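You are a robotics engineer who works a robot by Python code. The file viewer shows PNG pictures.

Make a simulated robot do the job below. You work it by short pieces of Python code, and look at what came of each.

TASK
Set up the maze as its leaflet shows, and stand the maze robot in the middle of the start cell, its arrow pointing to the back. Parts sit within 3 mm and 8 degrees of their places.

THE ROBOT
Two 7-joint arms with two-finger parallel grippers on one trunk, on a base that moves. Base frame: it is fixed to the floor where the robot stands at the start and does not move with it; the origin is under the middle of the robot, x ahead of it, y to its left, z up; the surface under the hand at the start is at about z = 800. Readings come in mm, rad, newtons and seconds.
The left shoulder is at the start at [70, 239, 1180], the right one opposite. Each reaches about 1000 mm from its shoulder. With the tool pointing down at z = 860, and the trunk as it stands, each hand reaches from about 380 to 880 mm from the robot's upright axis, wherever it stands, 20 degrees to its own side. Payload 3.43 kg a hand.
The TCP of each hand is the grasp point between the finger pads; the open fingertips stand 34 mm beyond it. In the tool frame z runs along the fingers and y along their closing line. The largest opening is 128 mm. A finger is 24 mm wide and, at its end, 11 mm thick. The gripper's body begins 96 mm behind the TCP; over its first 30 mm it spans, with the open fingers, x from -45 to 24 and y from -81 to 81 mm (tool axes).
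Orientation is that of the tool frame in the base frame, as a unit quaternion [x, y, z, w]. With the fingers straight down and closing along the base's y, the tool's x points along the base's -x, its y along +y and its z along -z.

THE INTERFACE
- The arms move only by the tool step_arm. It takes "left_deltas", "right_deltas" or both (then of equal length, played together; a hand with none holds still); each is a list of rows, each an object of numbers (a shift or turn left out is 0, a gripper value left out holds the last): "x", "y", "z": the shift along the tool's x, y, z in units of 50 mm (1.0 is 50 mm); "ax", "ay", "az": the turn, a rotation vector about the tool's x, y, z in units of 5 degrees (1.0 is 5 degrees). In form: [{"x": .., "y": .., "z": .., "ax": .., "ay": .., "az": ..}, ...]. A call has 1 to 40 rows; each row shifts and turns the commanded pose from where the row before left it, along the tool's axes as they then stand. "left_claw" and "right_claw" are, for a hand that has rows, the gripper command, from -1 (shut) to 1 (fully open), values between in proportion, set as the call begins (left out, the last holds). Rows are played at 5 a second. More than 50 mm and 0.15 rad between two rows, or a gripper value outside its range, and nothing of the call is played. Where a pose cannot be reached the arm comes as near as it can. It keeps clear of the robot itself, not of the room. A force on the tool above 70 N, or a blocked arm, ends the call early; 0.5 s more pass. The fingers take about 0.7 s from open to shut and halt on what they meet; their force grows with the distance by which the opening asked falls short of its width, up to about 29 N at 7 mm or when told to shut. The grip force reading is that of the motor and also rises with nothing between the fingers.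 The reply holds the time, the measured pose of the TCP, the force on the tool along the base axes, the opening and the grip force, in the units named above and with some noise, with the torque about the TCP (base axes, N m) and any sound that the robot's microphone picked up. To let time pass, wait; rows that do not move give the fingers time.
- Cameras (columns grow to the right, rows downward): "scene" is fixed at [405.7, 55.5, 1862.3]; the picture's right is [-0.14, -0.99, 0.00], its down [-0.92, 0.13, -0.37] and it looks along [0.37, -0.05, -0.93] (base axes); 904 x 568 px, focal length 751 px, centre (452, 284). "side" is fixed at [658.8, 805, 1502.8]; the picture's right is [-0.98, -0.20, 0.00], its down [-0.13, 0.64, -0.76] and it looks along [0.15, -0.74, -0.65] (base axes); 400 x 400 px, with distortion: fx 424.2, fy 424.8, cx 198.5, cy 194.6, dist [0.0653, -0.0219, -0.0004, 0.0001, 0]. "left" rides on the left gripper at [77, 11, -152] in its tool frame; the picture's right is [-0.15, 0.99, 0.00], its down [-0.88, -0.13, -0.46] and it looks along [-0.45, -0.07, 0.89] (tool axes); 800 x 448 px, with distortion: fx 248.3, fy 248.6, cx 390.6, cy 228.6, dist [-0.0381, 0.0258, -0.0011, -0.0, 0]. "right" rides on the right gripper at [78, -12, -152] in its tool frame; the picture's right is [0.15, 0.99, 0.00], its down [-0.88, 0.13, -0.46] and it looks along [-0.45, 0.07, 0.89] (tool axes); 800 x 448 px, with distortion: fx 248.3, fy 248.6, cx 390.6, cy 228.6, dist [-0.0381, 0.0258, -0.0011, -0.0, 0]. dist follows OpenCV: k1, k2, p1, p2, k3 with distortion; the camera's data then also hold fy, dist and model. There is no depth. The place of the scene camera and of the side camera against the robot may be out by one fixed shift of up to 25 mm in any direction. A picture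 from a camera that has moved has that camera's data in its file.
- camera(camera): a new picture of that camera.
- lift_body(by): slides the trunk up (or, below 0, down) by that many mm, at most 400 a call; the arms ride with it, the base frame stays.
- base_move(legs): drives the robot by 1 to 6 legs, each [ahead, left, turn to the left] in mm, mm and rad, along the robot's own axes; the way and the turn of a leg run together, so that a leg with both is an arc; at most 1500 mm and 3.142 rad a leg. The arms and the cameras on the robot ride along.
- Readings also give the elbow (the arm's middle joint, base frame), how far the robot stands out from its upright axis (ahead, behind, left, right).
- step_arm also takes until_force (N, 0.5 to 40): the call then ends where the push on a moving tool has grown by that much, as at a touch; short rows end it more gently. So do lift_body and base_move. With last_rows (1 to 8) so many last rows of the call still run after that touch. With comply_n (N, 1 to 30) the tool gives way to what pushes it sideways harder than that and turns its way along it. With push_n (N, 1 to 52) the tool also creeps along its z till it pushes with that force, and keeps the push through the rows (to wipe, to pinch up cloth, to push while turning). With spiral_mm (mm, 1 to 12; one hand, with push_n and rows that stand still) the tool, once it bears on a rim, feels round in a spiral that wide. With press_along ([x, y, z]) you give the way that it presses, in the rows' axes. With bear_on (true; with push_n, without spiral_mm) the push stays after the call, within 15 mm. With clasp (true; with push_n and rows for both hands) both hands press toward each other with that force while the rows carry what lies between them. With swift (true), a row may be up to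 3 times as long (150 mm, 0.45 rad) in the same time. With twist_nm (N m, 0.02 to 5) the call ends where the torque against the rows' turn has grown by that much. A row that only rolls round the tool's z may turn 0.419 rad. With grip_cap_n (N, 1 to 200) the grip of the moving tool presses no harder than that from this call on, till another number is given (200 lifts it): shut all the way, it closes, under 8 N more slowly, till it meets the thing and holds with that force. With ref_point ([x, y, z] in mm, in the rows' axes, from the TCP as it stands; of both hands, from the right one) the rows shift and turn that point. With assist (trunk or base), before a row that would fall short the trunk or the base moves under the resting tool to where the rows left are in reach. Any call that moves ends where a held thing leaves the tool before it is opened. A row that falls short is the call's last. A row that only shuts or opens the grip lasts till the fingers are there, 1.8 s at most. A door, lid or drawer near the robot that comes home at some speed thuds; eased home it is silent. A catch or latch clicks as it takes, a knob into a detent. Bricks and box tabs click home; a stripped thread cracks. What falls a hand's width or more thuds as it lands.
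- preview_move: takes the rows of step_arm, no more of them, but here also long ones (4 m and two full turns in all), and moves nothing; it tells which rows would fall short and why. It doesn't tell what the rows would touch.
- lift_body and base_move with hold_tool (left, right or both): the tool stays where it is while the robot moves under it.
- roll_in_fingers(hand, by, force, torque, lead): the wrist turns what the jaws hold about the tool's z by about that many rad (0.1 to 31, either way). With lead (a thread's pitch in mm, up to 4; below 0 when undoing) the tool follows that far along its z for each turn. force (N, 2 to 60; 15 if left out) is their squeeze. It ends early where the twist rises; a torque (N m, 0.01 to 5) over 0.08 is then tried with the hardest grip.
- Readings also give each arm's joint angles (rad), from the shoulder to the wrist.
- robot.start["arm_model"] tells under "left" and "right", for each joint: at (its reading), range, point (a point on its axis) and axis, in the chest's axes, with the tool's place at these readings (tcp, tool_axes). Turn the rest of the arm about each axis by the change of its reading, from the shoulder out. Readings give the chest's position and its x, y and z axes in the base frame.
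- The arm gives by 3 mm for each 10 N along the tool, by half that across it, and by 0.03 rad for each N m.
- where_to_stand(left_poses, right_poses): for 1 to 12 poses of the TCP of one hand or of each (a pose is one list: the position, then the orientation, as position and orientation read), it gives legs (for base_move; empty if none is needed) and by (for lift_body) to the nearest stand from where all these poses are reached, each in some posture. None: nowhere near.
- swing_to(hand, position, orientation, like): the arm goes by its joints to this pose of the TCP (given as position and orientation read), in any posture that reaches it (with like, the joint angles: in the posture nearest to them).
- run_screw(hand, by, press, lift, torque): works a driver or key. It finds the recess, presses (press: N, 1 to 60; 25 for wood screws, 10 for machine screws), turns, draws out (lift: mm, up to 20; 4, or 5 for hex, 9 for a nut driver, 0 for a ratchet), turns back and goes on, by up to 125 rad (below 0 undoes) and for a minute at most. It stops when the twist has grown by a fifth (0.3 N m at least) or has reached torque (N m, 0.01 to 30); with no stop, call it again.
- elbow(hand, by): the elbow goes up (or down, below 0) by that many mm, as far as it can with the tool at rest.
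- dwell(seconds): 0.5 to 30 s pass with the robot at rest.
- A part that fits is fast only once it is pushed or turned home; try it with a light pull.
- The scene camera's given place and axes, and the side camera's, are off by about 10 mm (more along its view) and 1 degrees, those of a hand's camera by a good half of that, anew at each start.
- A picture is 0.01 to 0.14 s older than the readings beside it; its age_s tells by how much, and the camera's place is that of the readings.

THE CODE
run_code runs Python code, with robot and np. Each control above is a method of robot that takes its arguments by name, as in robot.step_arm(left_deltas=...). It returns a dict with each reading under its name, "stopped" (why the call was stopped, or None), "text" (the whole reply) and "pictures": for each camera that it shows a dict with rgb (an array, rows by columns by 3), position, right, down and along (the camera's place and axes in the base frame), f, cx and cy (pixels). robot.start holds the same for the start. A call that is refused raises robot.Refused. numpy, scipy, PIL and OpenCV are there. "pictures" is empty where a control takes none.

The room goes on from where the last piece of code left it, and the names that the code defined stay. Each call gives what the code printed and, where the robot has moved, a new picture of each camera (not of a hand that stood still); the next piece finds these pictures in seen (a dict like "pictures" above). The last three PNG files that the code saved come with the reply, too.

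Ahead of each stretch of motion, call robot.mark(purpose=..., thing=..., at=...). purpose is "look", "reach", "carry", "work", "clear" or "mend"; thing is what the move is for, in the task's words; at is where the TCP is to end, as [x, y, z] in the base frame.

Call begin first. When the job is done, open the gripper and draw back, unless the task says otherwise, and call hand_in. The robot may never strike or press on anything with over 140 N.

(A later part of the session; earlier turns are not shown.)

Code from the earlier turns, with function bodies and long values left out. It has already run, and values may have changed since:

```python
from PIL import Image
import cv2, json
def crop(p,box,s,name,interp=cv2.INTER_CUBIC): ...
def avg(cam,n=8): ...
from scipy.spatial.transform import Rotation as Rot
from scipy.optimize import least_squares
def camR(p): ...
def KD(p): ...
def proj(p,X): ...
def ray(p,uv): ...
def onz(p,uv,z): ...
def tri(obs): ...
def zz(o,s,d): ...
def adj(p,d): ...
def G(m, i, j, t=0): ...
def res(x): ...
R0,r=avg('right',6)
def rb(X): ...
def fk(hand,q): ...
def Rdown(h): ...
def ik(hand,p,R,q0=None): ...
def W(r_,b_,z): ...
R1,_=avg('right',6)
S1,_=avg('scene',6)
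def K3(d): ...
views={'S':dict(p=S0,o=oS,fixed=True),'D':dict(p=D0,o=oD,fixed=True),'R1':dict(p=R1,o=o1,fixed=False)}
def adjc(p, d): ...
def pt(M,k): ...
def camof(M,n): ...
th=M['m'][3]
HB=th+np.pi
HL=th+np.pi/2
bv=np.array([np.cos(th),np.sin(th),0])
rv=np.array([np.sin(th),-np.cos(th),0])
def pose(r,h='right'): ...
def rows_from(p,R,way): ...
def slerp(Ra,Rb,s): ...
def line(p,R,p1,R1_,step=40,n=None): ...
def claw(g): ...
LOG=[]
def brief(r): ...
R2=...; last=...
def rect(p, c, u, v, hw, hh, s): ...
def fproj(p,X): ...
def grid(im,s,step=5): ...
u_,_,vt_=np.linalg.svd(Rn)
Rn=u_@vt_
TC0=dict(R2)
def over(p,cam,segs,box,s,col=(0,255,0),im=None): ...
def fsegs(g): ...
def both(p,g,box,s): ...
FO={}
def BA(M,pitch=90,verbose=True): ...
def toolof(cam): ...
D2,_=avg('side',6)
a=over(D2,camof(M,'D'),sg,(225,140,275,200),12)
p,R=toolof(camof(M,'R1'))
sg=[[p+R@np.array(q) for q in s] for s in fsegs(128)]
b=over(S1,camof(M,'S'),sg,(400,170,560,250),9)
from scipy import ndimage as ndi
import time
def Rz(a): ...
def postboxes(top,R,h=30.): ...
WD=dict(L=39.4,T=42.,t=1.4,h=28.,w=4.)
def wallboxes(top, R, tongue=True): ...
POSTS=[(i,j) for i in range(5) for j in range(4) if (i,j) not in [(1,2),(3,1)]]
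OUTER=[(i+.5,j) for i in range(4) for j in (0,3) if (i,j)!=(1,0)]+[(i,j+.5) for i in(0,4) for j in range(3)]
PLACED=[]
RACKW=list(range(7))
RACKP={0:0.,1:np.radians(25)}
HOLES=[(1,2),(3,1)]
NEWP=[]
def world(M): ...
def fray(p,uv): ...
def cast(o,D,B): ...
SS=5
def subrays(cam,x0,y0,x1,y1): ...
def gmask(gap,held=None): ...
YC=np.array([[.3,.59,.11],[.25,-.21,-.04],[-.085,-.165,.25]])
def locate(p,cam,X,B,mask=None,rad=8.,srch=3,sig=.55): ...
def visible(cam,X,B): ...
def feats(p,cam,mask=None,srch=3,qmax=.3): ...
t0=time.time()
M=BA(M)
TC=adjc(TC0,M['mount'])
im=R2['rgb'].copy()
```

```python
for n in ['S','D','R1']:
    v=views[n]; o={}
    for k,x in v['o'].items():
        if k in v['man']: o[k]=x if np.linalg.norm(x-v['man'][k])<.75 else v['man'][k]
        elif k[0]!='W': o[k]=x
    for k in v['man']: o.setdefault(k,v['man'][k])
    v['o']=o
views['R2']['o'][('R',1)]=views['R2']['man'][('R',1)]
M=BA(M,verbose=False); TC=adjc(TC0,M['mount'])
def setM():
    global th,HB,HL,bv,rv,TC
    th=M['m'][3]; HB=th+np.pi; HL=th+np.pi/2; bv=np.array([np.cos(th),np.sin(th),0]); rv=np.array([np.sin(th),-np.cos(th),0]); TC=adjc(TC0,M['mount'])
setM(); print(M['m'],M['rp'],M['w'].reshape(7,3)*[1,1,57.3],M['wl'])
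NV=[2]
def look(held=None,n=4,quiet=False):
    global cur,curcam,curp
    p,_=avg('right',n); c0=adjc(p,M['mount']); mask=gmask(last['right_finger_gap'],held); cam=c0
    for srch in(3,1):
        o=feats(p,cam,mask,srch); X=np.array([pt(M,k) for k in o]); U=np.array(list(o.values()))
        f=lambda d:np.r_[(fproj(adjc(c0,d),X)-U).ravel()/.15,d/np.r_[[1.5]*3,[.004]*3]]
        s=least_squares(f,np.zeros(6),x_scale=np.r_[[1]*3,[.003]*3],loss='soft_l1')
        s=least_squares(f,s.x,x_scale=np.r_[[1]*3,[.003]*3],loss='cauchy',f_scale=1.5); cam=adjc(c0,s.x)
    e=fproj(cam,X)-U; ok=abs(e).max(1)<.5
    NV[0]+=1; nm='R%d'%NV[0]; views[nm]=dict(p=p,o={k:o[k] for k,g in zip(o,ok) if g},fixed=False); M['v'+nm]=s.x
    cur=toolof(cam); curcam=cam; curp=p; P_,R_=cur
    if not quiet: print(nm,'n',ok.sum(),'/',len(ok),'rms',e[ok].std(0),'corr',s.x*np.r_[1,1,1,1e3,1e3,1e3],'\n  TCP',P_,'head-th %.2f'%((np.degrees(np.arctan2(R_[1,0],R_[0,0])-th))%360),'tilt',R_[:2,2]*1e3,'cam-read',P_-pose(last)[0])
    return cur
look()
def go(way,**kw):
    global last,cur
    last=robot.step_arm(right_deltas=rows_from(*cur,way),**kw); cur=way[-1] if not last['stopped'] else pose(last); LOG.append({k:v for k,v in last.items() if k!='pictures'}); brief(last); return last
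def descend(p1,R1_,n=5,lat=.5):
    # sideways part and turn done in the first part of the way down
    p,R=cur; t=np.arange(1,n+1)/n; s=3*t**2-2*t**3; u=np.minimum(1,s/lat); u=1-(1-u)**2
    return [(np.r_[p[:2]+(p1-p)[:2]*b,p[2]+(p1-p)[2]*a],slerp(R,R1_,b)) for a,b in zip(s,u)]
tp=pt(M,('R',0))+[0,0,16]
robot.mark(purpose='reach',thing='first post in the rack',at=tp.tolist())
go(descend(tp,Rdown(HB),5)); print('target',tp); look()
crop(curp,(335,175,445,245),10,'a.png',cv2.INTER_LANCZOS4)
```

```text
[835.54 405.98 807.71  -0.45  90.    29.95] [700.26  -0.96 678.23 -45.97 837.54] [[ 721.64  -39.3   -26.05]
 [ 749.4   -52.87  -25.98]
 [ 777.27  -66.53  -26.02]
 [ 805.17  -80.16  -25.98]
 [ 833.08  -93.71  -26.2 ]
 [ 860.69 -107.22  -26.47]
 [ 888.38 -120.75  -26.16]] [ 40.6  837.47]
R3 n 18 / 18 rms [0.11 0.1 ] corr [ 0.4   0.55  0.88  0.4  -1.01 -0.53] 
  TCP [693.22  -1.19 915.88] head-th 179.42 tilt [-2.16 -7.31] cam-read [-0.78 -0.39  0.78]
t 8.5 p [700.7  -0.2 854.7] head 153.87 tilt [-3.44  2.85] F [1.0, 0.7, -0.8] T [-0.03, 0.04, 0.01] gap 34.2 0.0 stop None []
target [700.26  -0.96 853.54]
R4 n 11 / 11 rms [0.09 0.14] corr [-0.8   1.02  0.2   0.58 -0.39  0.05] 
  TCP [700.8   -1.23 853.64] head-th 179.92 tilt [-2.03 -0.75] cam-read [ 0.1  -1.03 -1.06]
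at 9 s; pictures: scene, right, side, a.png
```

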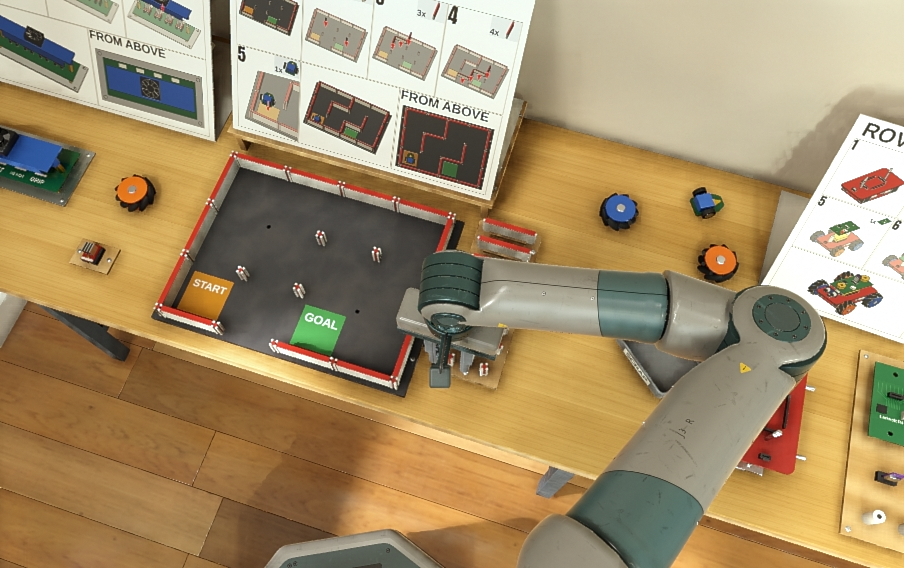

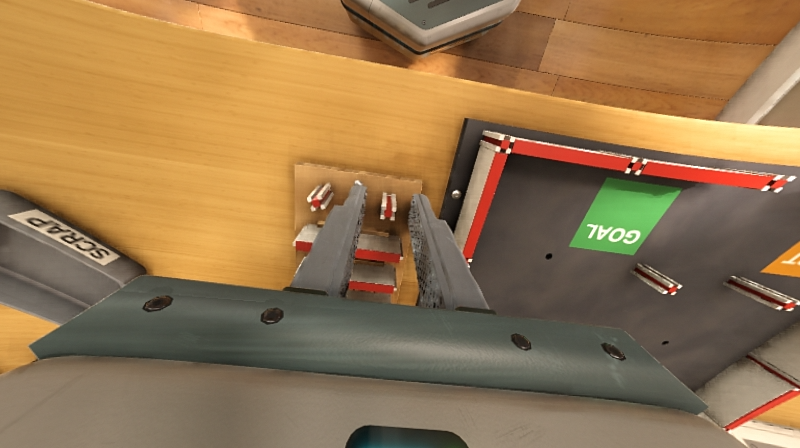

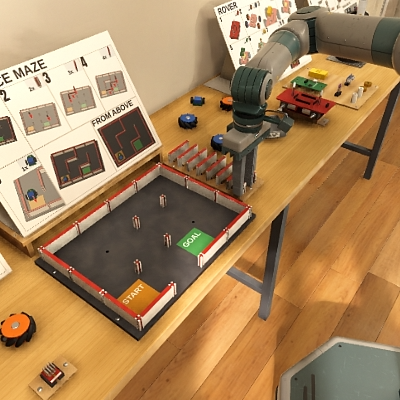

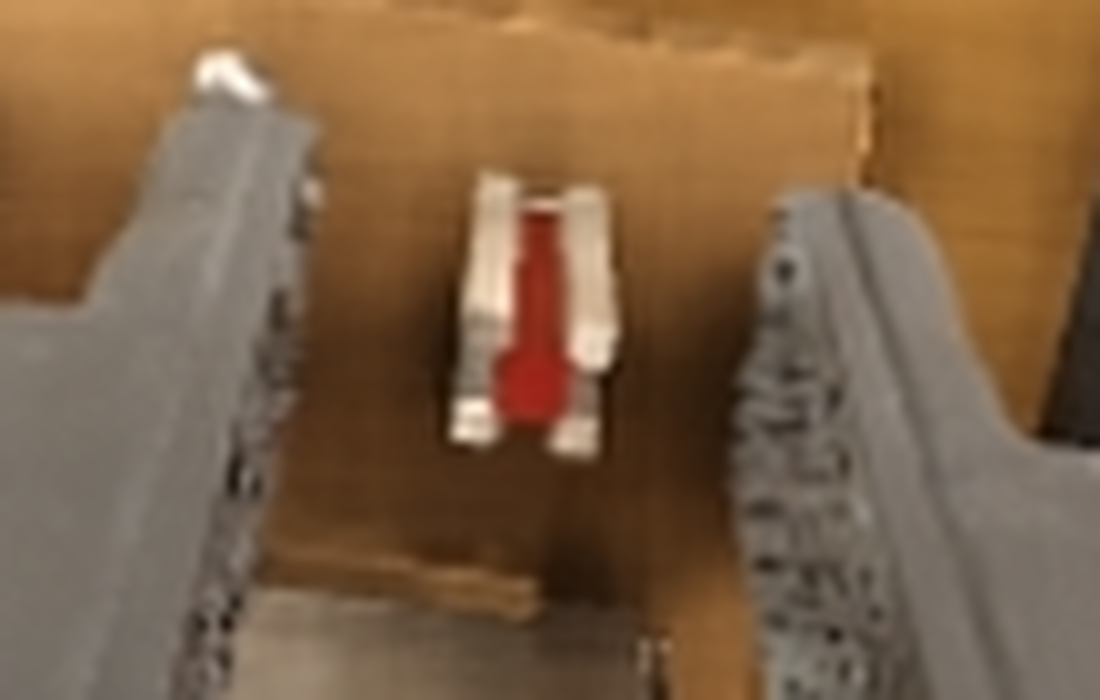

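```python
pre=cur; Xp=pt(M,('R',0)); print('post in tool before',pre[1].T@(Xp-pre[0]))
go([cur],right_claw=-1)
RACKP.pop(0); look(held=(6,6,15,55)); Pg=curp
print('post in tool after',cur[1].T@(Xp-cur[0])); hp=cur[1].T@(Xp-cur[0])
def boxsegs(B):
    out=[]
    for c,R,h,k in B:
        for z in(-1,1): out.append([c+R@(h*np.array([a,b,z])) for a,b in[(1,1),(1,-1),(-1,-1),(-1,1),(1,1)]])
    return out
FL=np.diag([1.,-1,-1])
Image.fromarray(over(curp,TC,boxsegs(postboxes(hp,FL)),(360,180,415,235),16)).save('a.png')
```

```text
post in tool before [ 0.58  0.03 16.1 ]
t 9.1 p [700.5  -0.6 855. ] head 153.87 tilt [ 0.31 10.19] F [-1.1, -0.5, -0.4] T [0.02, 0.01, -0.01] gap 9.2 29.3 stop None []
R5 n 11 / 11 rms [0.08 0.14] corr [-0.52 -1.12  0.45  0.49 -0.27  1.92] 
  TCP [700.53  -1.59 853.68] head-th 179.91 tilt [-1.58  8.68] cam-read [ 0.03 -0.99 -1.32]
post in tool after [ 0.43  0.33 16.14]
at 9 s; pictures: scene, right, side, a.png
```

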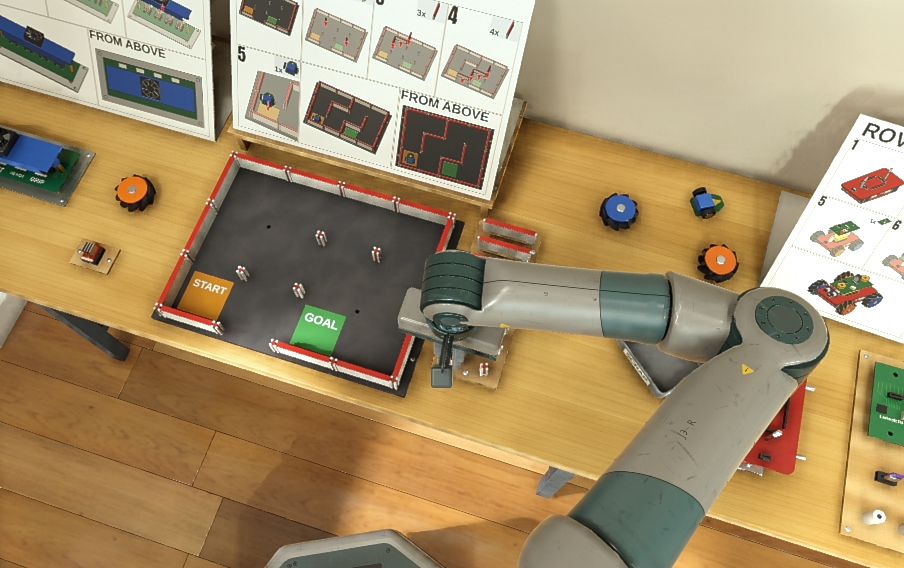

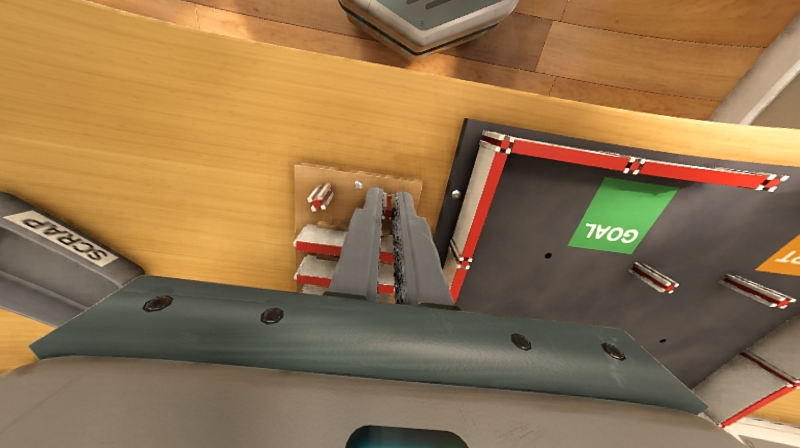

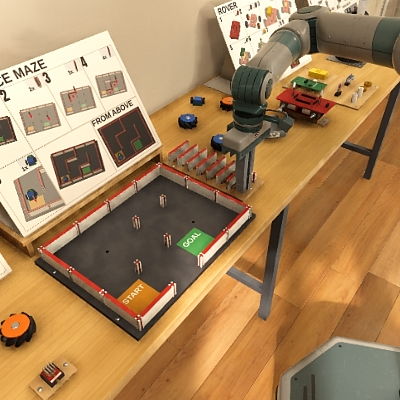

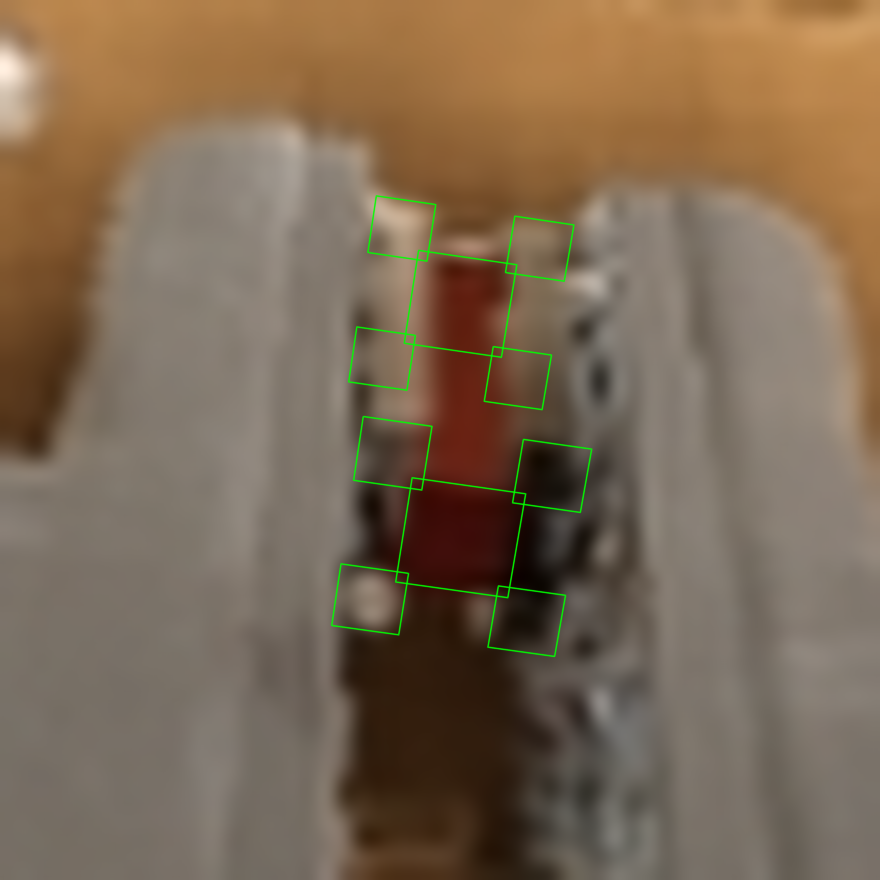

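```python
cmd=(tp.copy(),Rdown(HB))
def go(way,**kw):
    global last,cmd
    last=robot.step_arm(right_deltas=rows_from(*cmd,way),**kw); cmd=way[-1]
    LOG.append({k:v for k,v in last.items() if k!='pictures'}); brief(last); return last
def arc(p1,R1_,zt,r0=30,r1=30,vmax=42,acc=13,start=None):
    p0,R0_=start or cmd; a=np.r_[p0[:2],zt]; b=np.r_[p1[:2],zt]; L=np.linalg.norm(b-a); u=(b-a)/L; ez=np.array([0,0,1.])
    v0=min(r0,zt-p0[2]); v1=min(r1,zt-p1[2]); h0=min(1.5*r0,L/2); h1=min(1.5*r1,L/2)
    t=np.linspace(0,1,60)[:,None]; q=lambda A,B_,C:(1-t)**2*A+2*t*(1-t)*B_+t*t*C; l=lambda A,B_:A+(B_-A)*t
    P=np.vstack([l(p0,a-v0*ez),q(a-v0*ez,a,a+h0*u),l(a+h0*u,b-h1*u),q(b-h1*u,b,b-v1*ez),l(b-v1*ez,p1)])
    w=np.clip((P-a)@u/L,0,1); A=Rot.from_matrix(R0_.T@R1_).magnitude()
    ds=np.maximum(np.linalg.norm(np.diff(P,axis=0),axis=1),abs(np.diff(w))*A*vmax/.14)+1e-6
    s=np.r_[0,np.cumsum(ds)]; S=s[-1]; v=min(vmax,np.sqrt(acc*S)); Tt=S/v+v/acc; n=int(np.ceil(Tt)); tt=np.arange(1,n+1)/n*Tt; ta=v/acc
    ss=np.where(tt<ta,.5*acc*tt**2,np.where(tt>Tt-ta,S-.5*acc*(Tt-tt)**2,v*(tt-ta/2)))
    return [(np.array([np.interp(x,s,P[:,k]) for k in range(3)]),slerp(R0_,R1_,np.interp(x,s,w))) for x in ss]
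hole=G(M['m'],1,2,0); Rt=Rdown(HB); hp=np.array([.45,.1,16.1]); seat=hole+[0,0,30]-Rt@hp
way=arc(seat+[0,0,15],Rt,912); print(np.array([w[0] for w in way]))
pv=robot.preview_move(right_deltas=rows_from(*cmd,way))['text']; print(pv)
if 'short' not in pv:
    robot.mark(purpose='carry',thing='first post, to the back left hole',at=seat.tolist())
    go(way); look(held=(6,6,15,55)); print('cmd',cmd[0],'post foot - hole',cur[0]+cur[1]@(hp+[0,0,30])-hole)
    Image.fromarray(over(curp,TC,boxsegs(postboxes(hp,FL)),(360,175,415,230),16)).save('a.png')
    Dn,_=avg('side',4); crop(Dn,(85,215,130,265),16,'b.png',cv2.INTER_LANCZOS4)
```

```text
[[700.26  -0.96 859.58]
 [700.26  -0.96 877.71]
 [708.17   6.61 904.29]
 [735.9   33.15 912.  ]
 [765.16  61.15 912.  ]
 [794.42  89.15 912.  ]
 [823.68 117.15 912.  ]
 [852.94 145.15 912.  ]
 [882.2  173.16 912.  ]
 [911.46 201.16 912.  ]
 [940.08 228.55 910.05]
 [956.84 244.59 892.78]
 [958.14 245.83 874.86]
 [958.14 245.83 868.81]]
every row is in reach
t 12.3 p [957.4 247.5 871.1] head 153.87 tilt [3.3  5.39] F [-0.5, -0.7, -0.8] T [-0.01, -0.02, 0.0] gap 9.2 29.9 stop None []
R6 n 11 / 11 rms [0.05 0.11] corr [0.12 0.42 0.89 2.9  1.43 1.72] 
  TCP [957.84 246.54 870.64] head-th 179.98 tilt [0.88 2.26] cam-read [ 0.44 -0.96 -0.46]
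cmd [958.14 245.83 868.81] post foot - hole [-0.26  0.82 16.83]
at 12 s; pictures: scene, right, side, a.png, b.png
```

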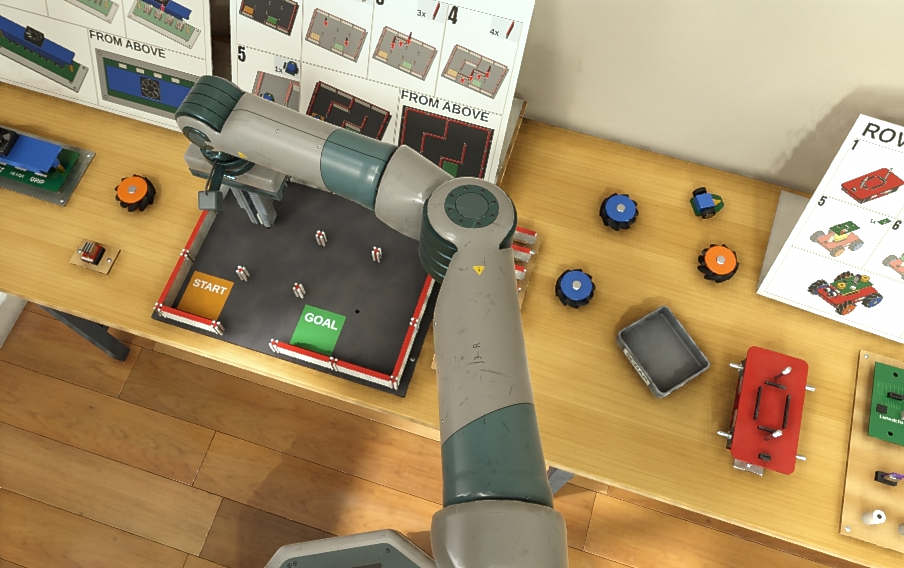

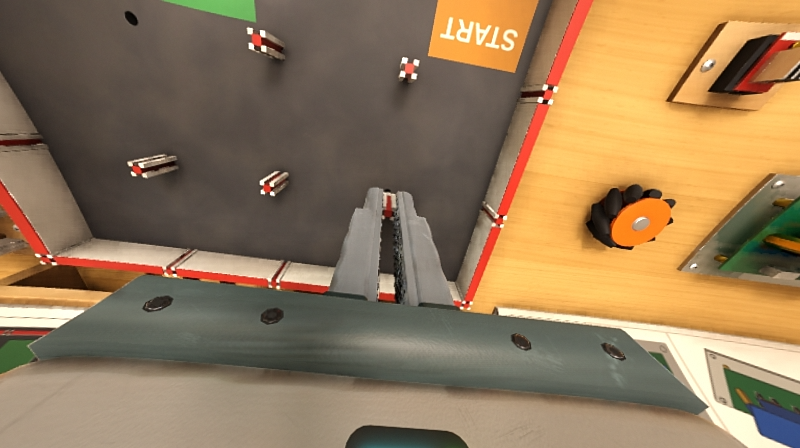

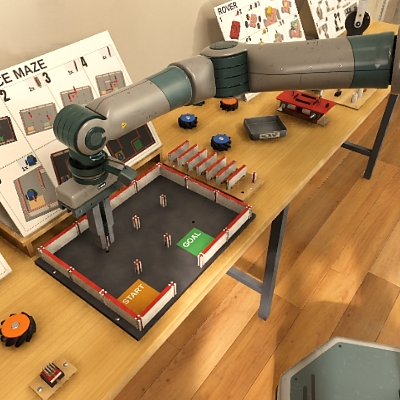

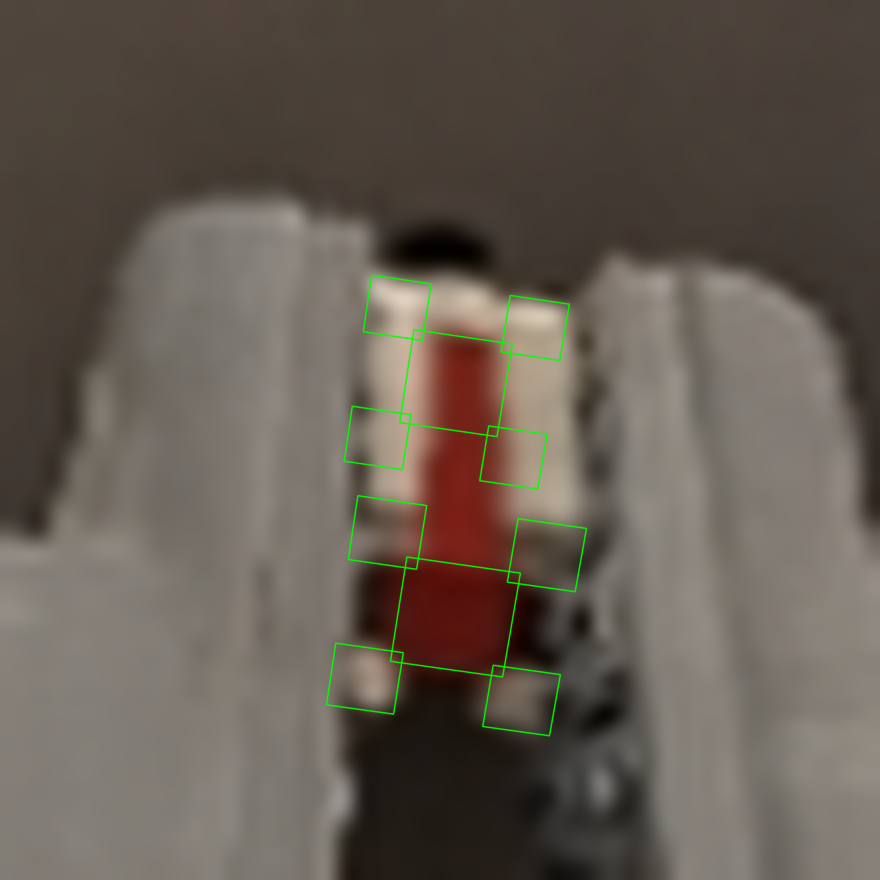

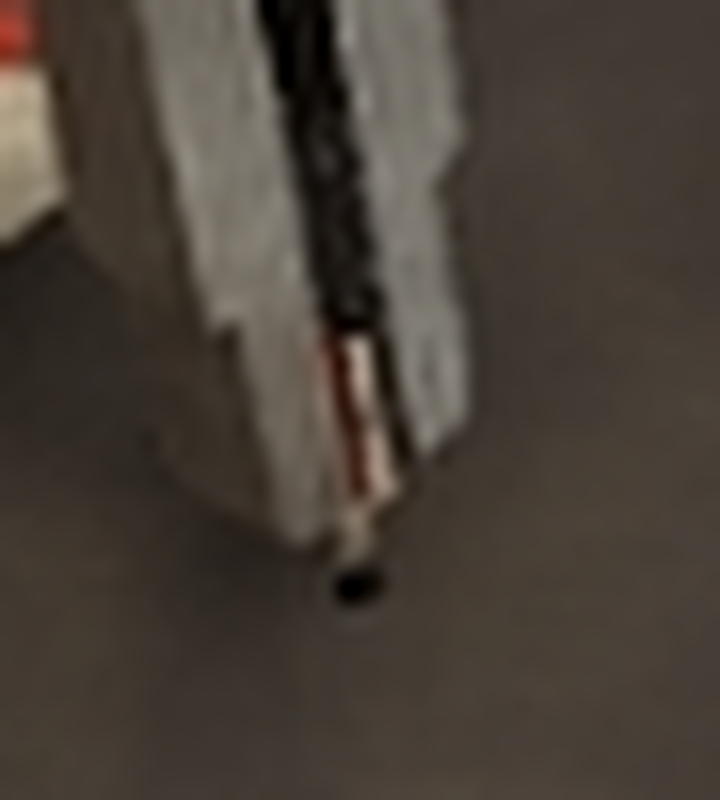

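```python
hp=np.array([.45,.3,16.1]); HELDP=(6,6,15,55)
look(held=HELDP); e=cur[0]+cur[1]@(hp+[0,0,35])-hole; print('peg-hole',e)
def lower(dxy,dz,first=.4,step=4.):
    p,R=cmd; n=max(2,int(np.ceil(dz/step)))
    return [(p+np.r_[np.array(dxy)*min(1,(k/n)/first),-dz*k/n],R) for k in range(1,n+1)]
robot.mark(purpose='carry',thing='first post, into the back left hole',at=seat.tolist())
go(lower(-e[:2],e[2]+5+3),until_force=8); print(last['text'][-300:])
look(held=HELDP); print('foot-hole',cur[0]+cur[1]@(hp+[0,0,30])-hole)
Image.fromarray(over(curp,TC,boxsegs(postboxes(hp,FL)),(360,175,415,230),16)).save('a.png')
```

```text
R7 n 11 / 11 rms [0.05 0.11] corr [0.12 0.42 0.89 2.9  1.43 1.72] 
  TCP [957.84 246.54 870.64] head-th 179.98 tilt [0.88 2.27] cam-read [ 0.44 -0.96 -0.46]
peg-hole [-0.17  1.01 11.83]
t 13.7 p [958.3 245.4 853.1] head 153.87 tilt [7.2  4.49] F [0.4, 0.4, 7.1] T [0.01, -0.02, 0.01] gap 9.2 29.3 stop None []
ow a turn about the tool's z of: [4.887, -1.222]
trunk travel left (down, up): [-660.0, 280.0]
robot x, y, heading: [256.4, 254.2, 0.003]
stands out: [752.0, 299.0, 745.0, 358.0]
chest position: [261.8, 257.2, 1180.2]
chest axes: [[1.0, 0.0048, -0.0025], [-0.0048, 1.0, -0.002], [0.0025, 0.002, 1.0]]
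R8 n 8 / 8 rms [0.06 0.04] corr [-0.01 -0.82  0.37  1.27  0.72  1.53] 
  TCP [957.79 245.62 853.45] head-th 179.95 tilt [4.06 3.07] cam-read [-0.51  0.22  0.35]
foot-hole [-0.08  0.11 -0.36]
at 14 s; pictures: scene, right, side, a.png
```

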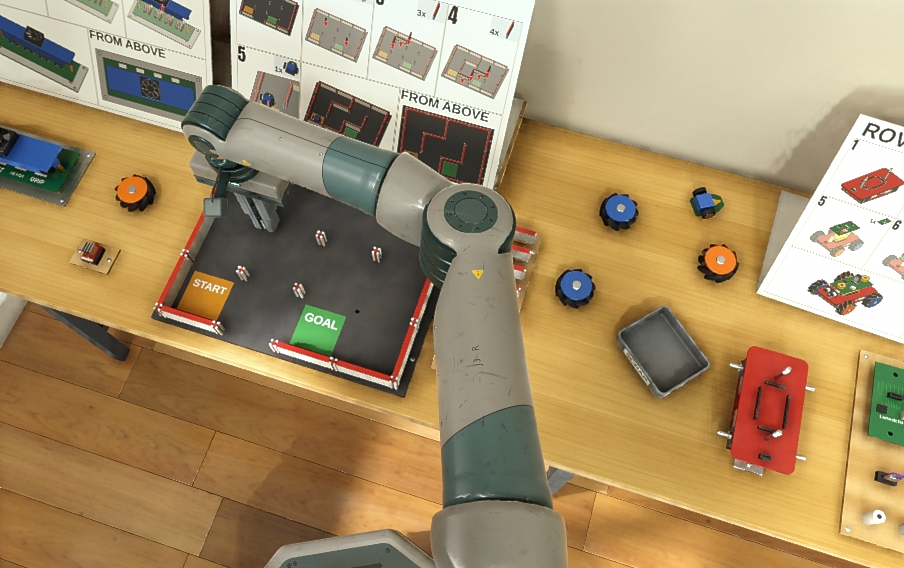

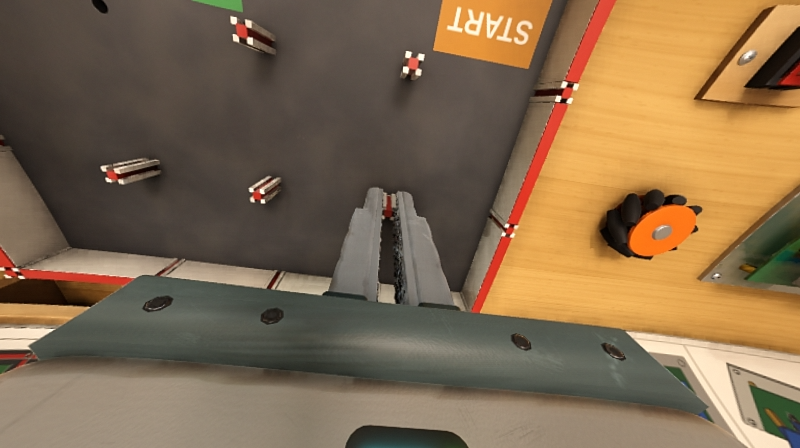

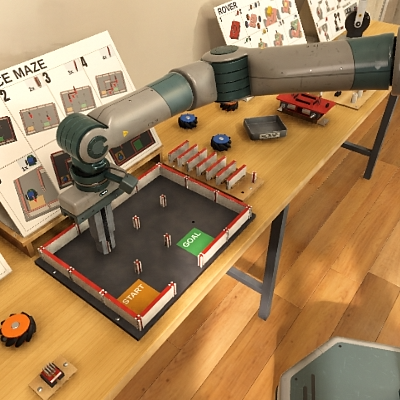

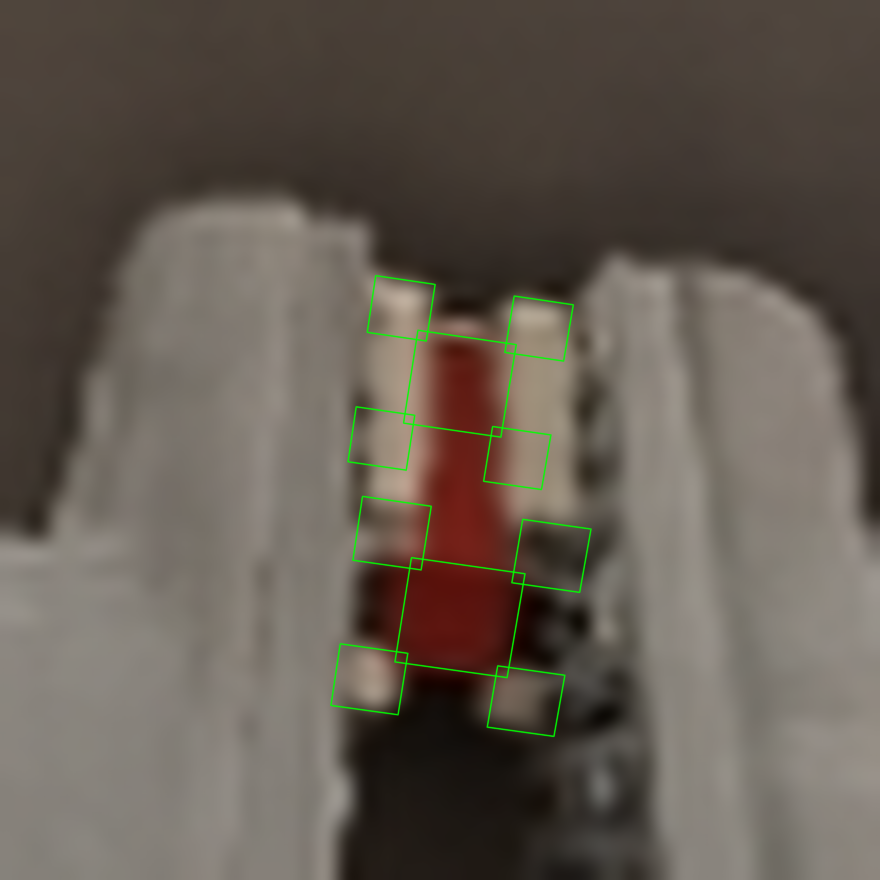

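```python
robot.mark(purpose='work',thing='first post, press home and light pull',at=seat.tolist())
def dz(d): return (cmd[0]+[0,0,d],cmd[1])
go([dz(-1.8),dz(-3.5)]); look(held=HELDP,quiet=True); print('foot-hole',cur[0]+cur[1]@(hp+[0,0,30])-hole)
go([dz(4),dz(7.4),dz(7.4),dz(7.4)]); look(held=HELDP,quiet=True); print('foot-hole',cur[0]+cur[1]@(hp+[0,0,30])-hole)
Image.fromarray(over(curp,TC,boxsegs(postboxes(hp,FL)),(360,175,415,230),16)).save('a.png')
```

```text
t 14.3 p [958.3 245.5 853. ] head 153.98 tilt [4.8 3. ] F [-0.2, -0.3, 12.3] T [0.03, 0.06, -0.03] gap 9.2 29.1 stop None []
foot-hole [-0.09  0.12 -0.4 ]
t 15.3 p [958.5 246.6 854.6] head 153.98 tilt [4.8 3. ] F [1.0, 0.7, 0.3] T [0.03, -0.01, 0.01] gap 9.2 28.7 stop None []
foot-hole [-0.08  0.11  0.17]
at 15 s; pictures: scene, side, a.png
```

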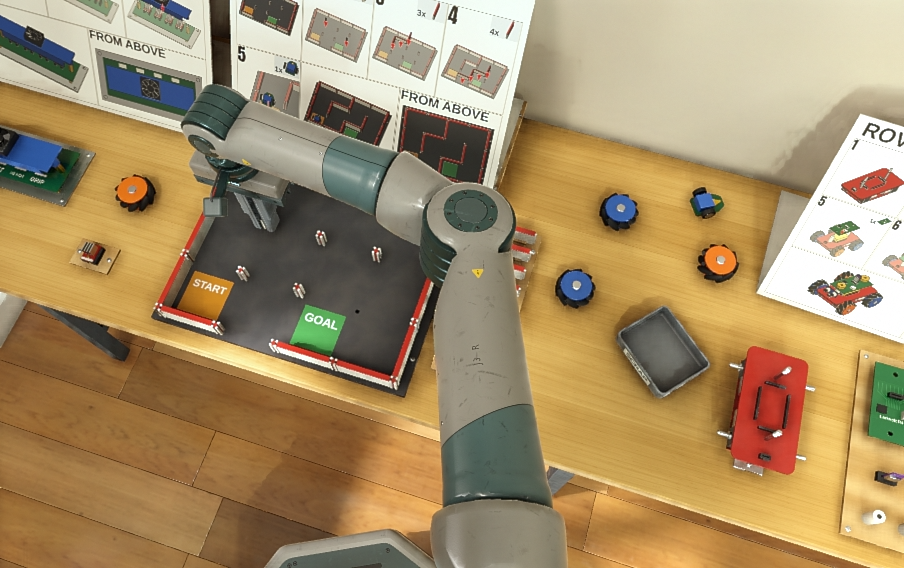

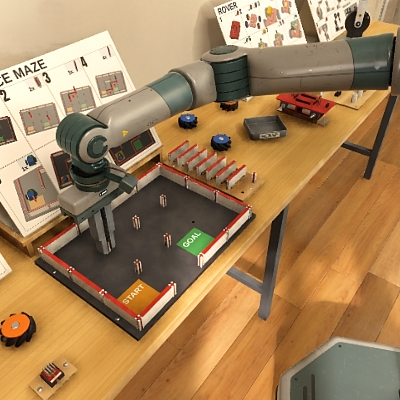

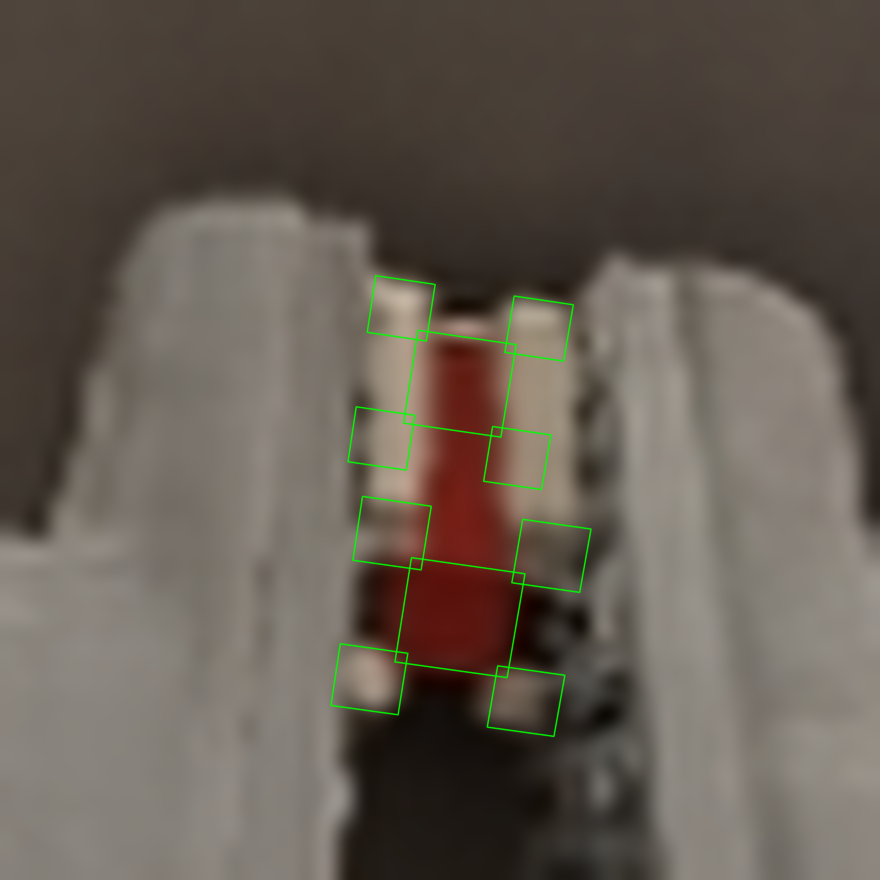

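```python
robot.mark(purpose='work',thing='first post, press home and light pull',at=seat.tolist())
z0=cmd[0][2]
go([dz(-4),dz(-8),dz(-12),dz(-12),dz(-12)]); look(held=HELDP,quiet=True); print('foot-hole',cur[0]+cur[1]@(hp+[0,0,30])-hole)
a=over(curp,TC,boxsegs(postboxes(hp,FL)),(368,180,408,230),16)
go([dz(7),dz(14),dz(14),dz(14)]); look(held=HELDP,quiet=True); print('foot-hole',cur[0]+cur[1]@(hp+[0,0,30])-hole)
Image.fromarray(np.hstack([a,over(curp,TC,boxsegs(postboxes(hp,FL)),(368,180,408,230),16)])).save('a.png')
```

```text
t 16.3 p [958.2 246.2 854.1] head 153.98 tilt [4.35 1.05] F [-2.4, -4.5, 22.6] T [-0.14, 0.18, 0.0] gap 9.2 29.1 stop None []
foot-hole [-0.05  0.16 -0.41]
t 17.3 p [959.  246.2 857.4] head 153.98 tilt [4.8 3. ] F [-0.1, -0.7, 0.8] T [-0.01, -0.01, -0.02] gap 9.2 29.1 stop None []
foot-hole [0.05 0.42 2.87]
at 17 s; pictures: scene, side, a.png
```

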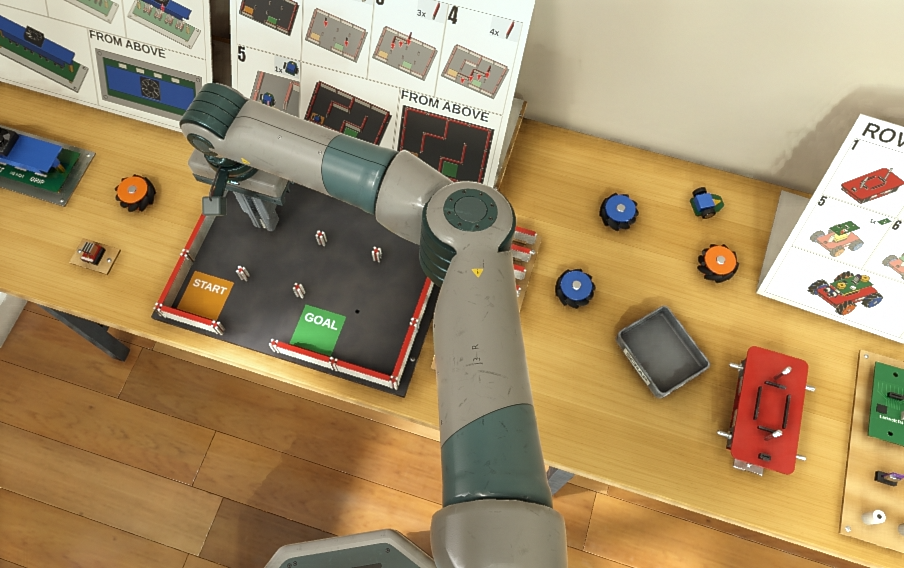

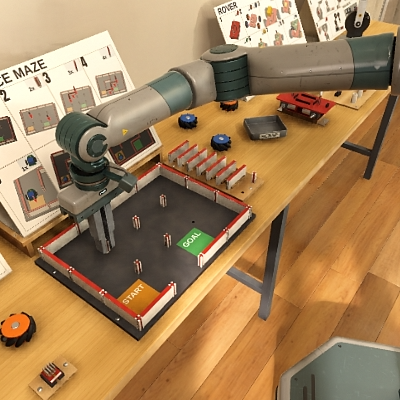

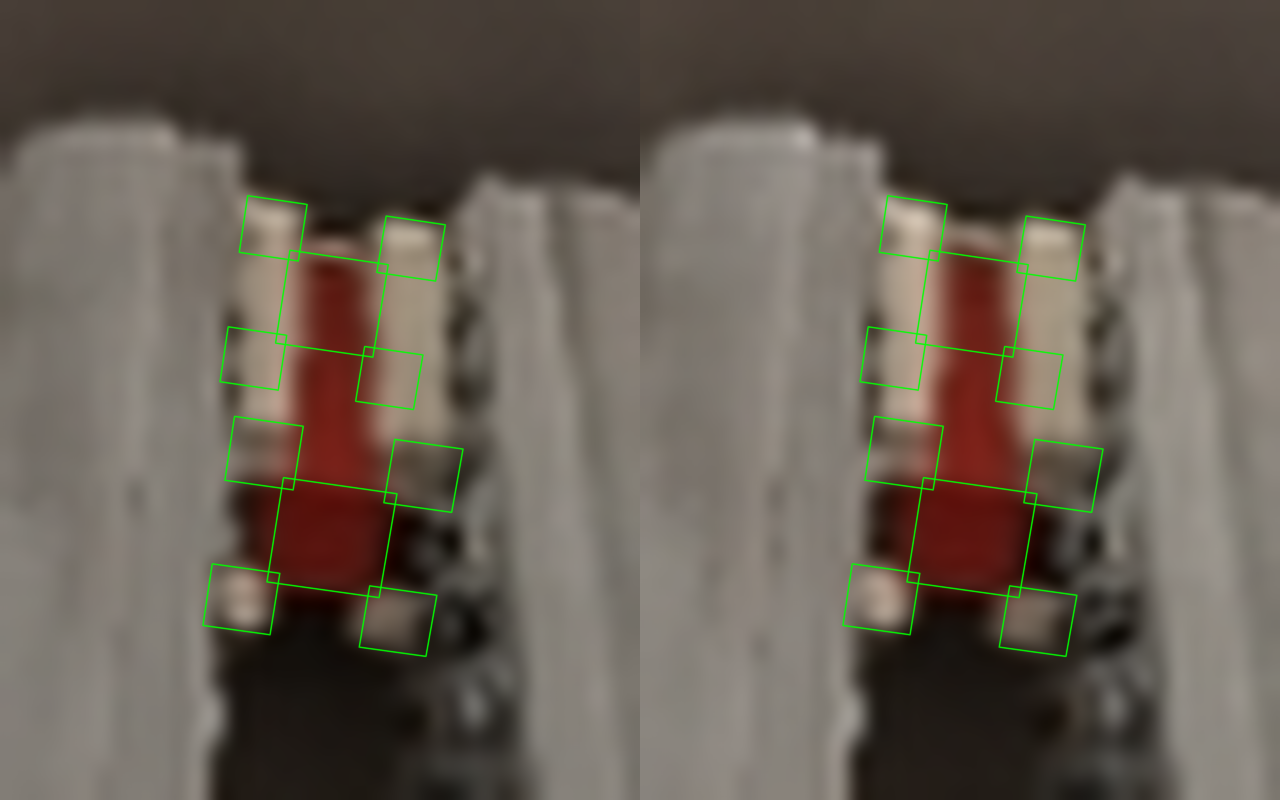

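```python
v=views['R4']; cam=camof(M,'R4'); qs=[]
for a in range(10,40,2):
    RACKP[1]=np.radians(a); r_=locate(v['p'],cam,pt(M,('R',1)),world(M),None,9,1); qs.append((round(r_[1],3),a))
print(qs); yb=np.radians(min(qs)[1]); RACKP[1]=yb
robot.mark(purpose='work',thing='first post, seat it',at=seat.tolist())
go([(cmd[0]+[-.05,-.2,-2.2],cmd[1]),(cmd[0]+[-.05,-.2,-4.],cmd[1])])
robot.mark(purpose='clear',thing='first post',at=(seat+[0,0,45]).tolist())
go([cmd],right_claw=claw(28)); HOLES.remove((1,2)); NEWP.append((1,2))
look(); a=over(curp,curcam,boxsegs(postboxes(G(M['m'],1,2,1),Rz(th))),(360,175,415,230),14)
Image.fromarray(a).save('a.png')
tp=pt(M,('R',1))+[0,0,16]
way=arc(tp,Rdown(HB+yb),900,r0=22,r1=22)
pv=robot.preview_move(right_deltas=rows_from(*cmd,way))['text']; print(pv)
if 'short' not in pv:
    robot.mark(purpose='reach',thing='second post in the rack',at=tp.tolist())
    go(way); look(); Xp=pt(M,('R',1)); print('post in tool',cur[1].T@(Xp-cur[0]))
    crop(curp,(335,175,445,245),10,'b.png',cv2.INTER_LANCZOS4)
```

```text
[(np.float64(0.507), 10), (np.float64(0.456), 12), (np.float64(0.407), 14), (np.float64(0.363), 16), (np.float64(0.329), 18), (np.float64(0.309), 20), (np.float64(0.309), 22), (np.float64(0.327), 24), (np.float64(0.366), 26), (np.float64(0.42), 28), (np.float64(0.486), 30), (np.float64(0.557), 32), (np.float64(0.629), 34), (np.float64(0.679), 36), (np.float64(0.742), 38)]
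t 17.9 p [958.6 244.8 854.1] head 153.98 tilt [3.3 5.4] F [0.3, 0.7, 1.8] T [-0.02, -0.03, 0.02] gap 9.2 29.1 stop None []
t 18.4 p [957.6 246.  852. ] head 153.99 tilt [0.9 3.9] F [-0.8, -0.6, 0.1] T [0.02, -0.01, -0.02] gap 27.8 0.0 stop None []
R13 n 8 / 8 rms [0.05 0.03] corr [ 0.07  0.48  0.85  1.88 -0.41 -0.07] 
  TCP [957.75 245.83 852.24] head-th 179.96 tilt [0.93 0.67] cam-read [ 0.15 -0.17  0.24]
every row is in reach
t 22.0 p [678.5 -44.5 851.8] head 173.69 tilt [-1.56  8.1 ] F [-0.3, 0.9, 0.4] T [-0.01, 0.03, -0.01] gap 27.8 0.1 stop None []
R14 n 7 / 7 rms [0.12 0.08] corr [-0.5   0.04  0.91  4.33  2.33  0.48] 
  TCP [679.17 -45.86 851.41] head-th 199.89 tilt [-3.31  7.99] cam-read [ 0.67 -1.36 -0.39]
post in tool [ 0.87 -0.32 13.87]
at 22 s; pictures: scene, right, side, a.png, b.png
```

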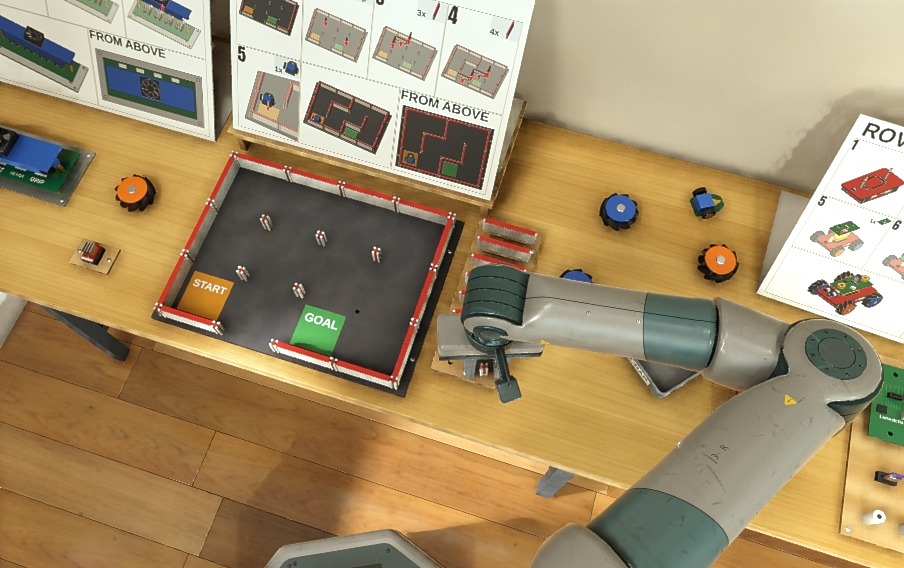

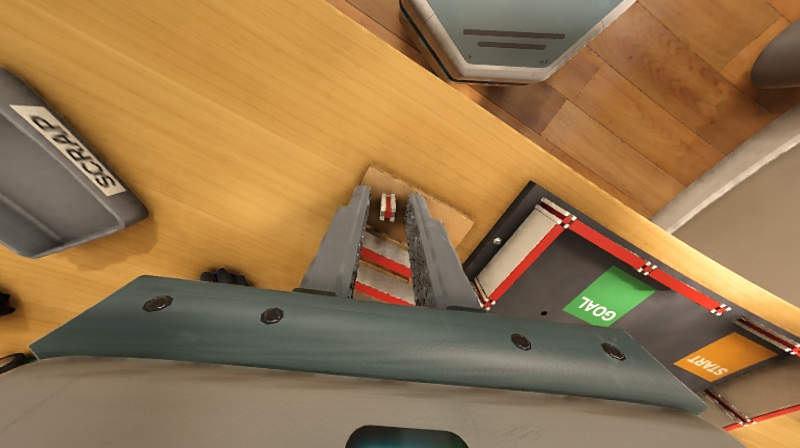

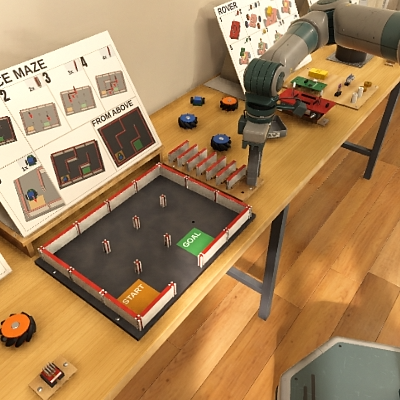

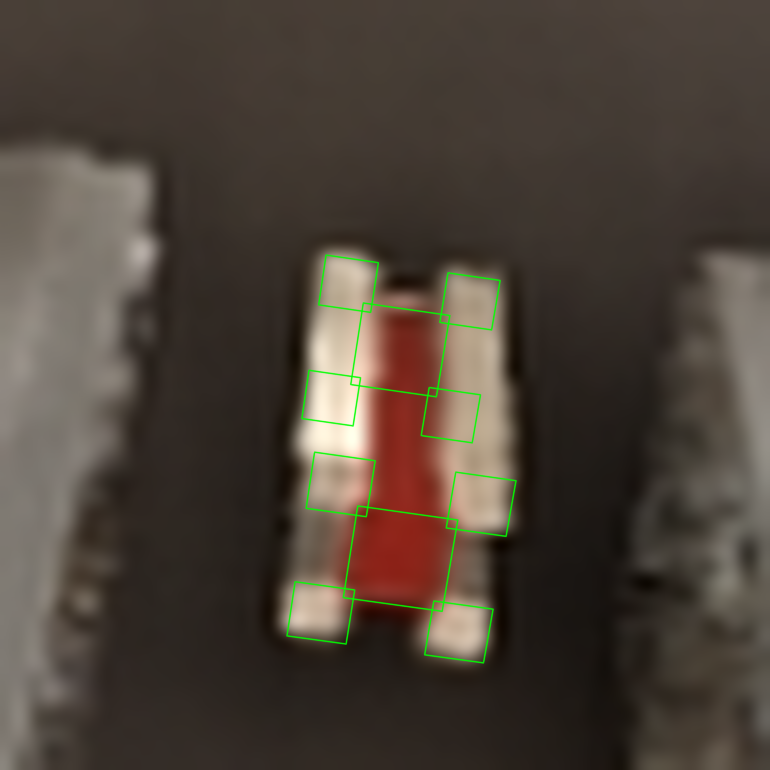

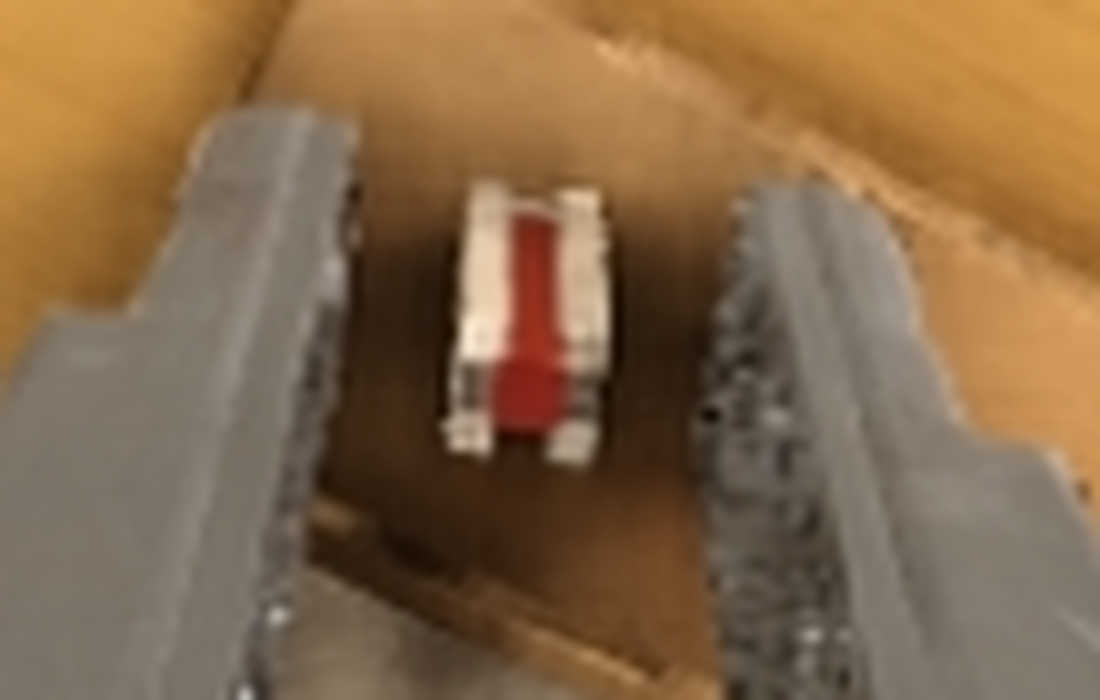

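```python
go([cmd],right_claw=-1)
RACKP.pop(1); look(held=HELDP); hp=cur[1].T@(Xp-cur[0]); print('post in tool',hp); hp[1]=.3
hole=G(M['m'],3,1,0); Rt=Rdown(HB); seat=hole+[0,0,30]-Rt@hp
if 8<last['right_finger_gap']<10.5:
    robot.mark(purpose='carry',thing='second post, to the hole by the goal',at=seat.tolist())
    go(arc(seat+[0,0,15],Rt,910)); look(held=HELDP); print('cmd',cmd[0],'post foot - hole',cur[0]+cur[1]@(hp+[0,0,30])-hole)
    Image.fromarray(over(curp,TC,boxsegs(postboxes(hp,FL)),(360,175,415,230),16)).save('a.png')
```

```text
t 22.5 p [678.2 -44.8 852.1] head 174.27 tilt [-1.6   8.09] F [-0.2, -0.5, 0.0] T [0.0, 0.02, 0.02] gap 9.0 29.3 stop None []
R15 n 4 / 5 rms [0.05 0.21] corr [ 4.64 -1.61 11.65 -3.97 16.97  8.07] 
  TCP [682.88 -38.29 840.47] head-th 200.38 tilt [ 2.9  24.14] cam-read [  4.68   6.51 -11.63]
post in tool [ 3.87 -8.16  2.73]
t 25.1 p [801.7 122.7 861. ] head 154.23 tilt [9.13 4.06] F [1.1, 0.1, 8.8] T [-0.02, -0.05, -0.01] gap 9.0 29.2 stop None []
R16 n 21 / 21 rms [0.12 0.12] corr [-0.82  0.78 -0.1   0.32  0.14  0.68] 
  TCP [801.19 122.26 860.21] head-th 180.19 tilt [8.7  3.51] cam-read [-0.51 -0.44 -0.79]
cmd [801.25 121.91 855.44] post foot - hole [ 0.22  0.45 19.75]
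at 25 s; pictures: scene, right, side, a.png
```

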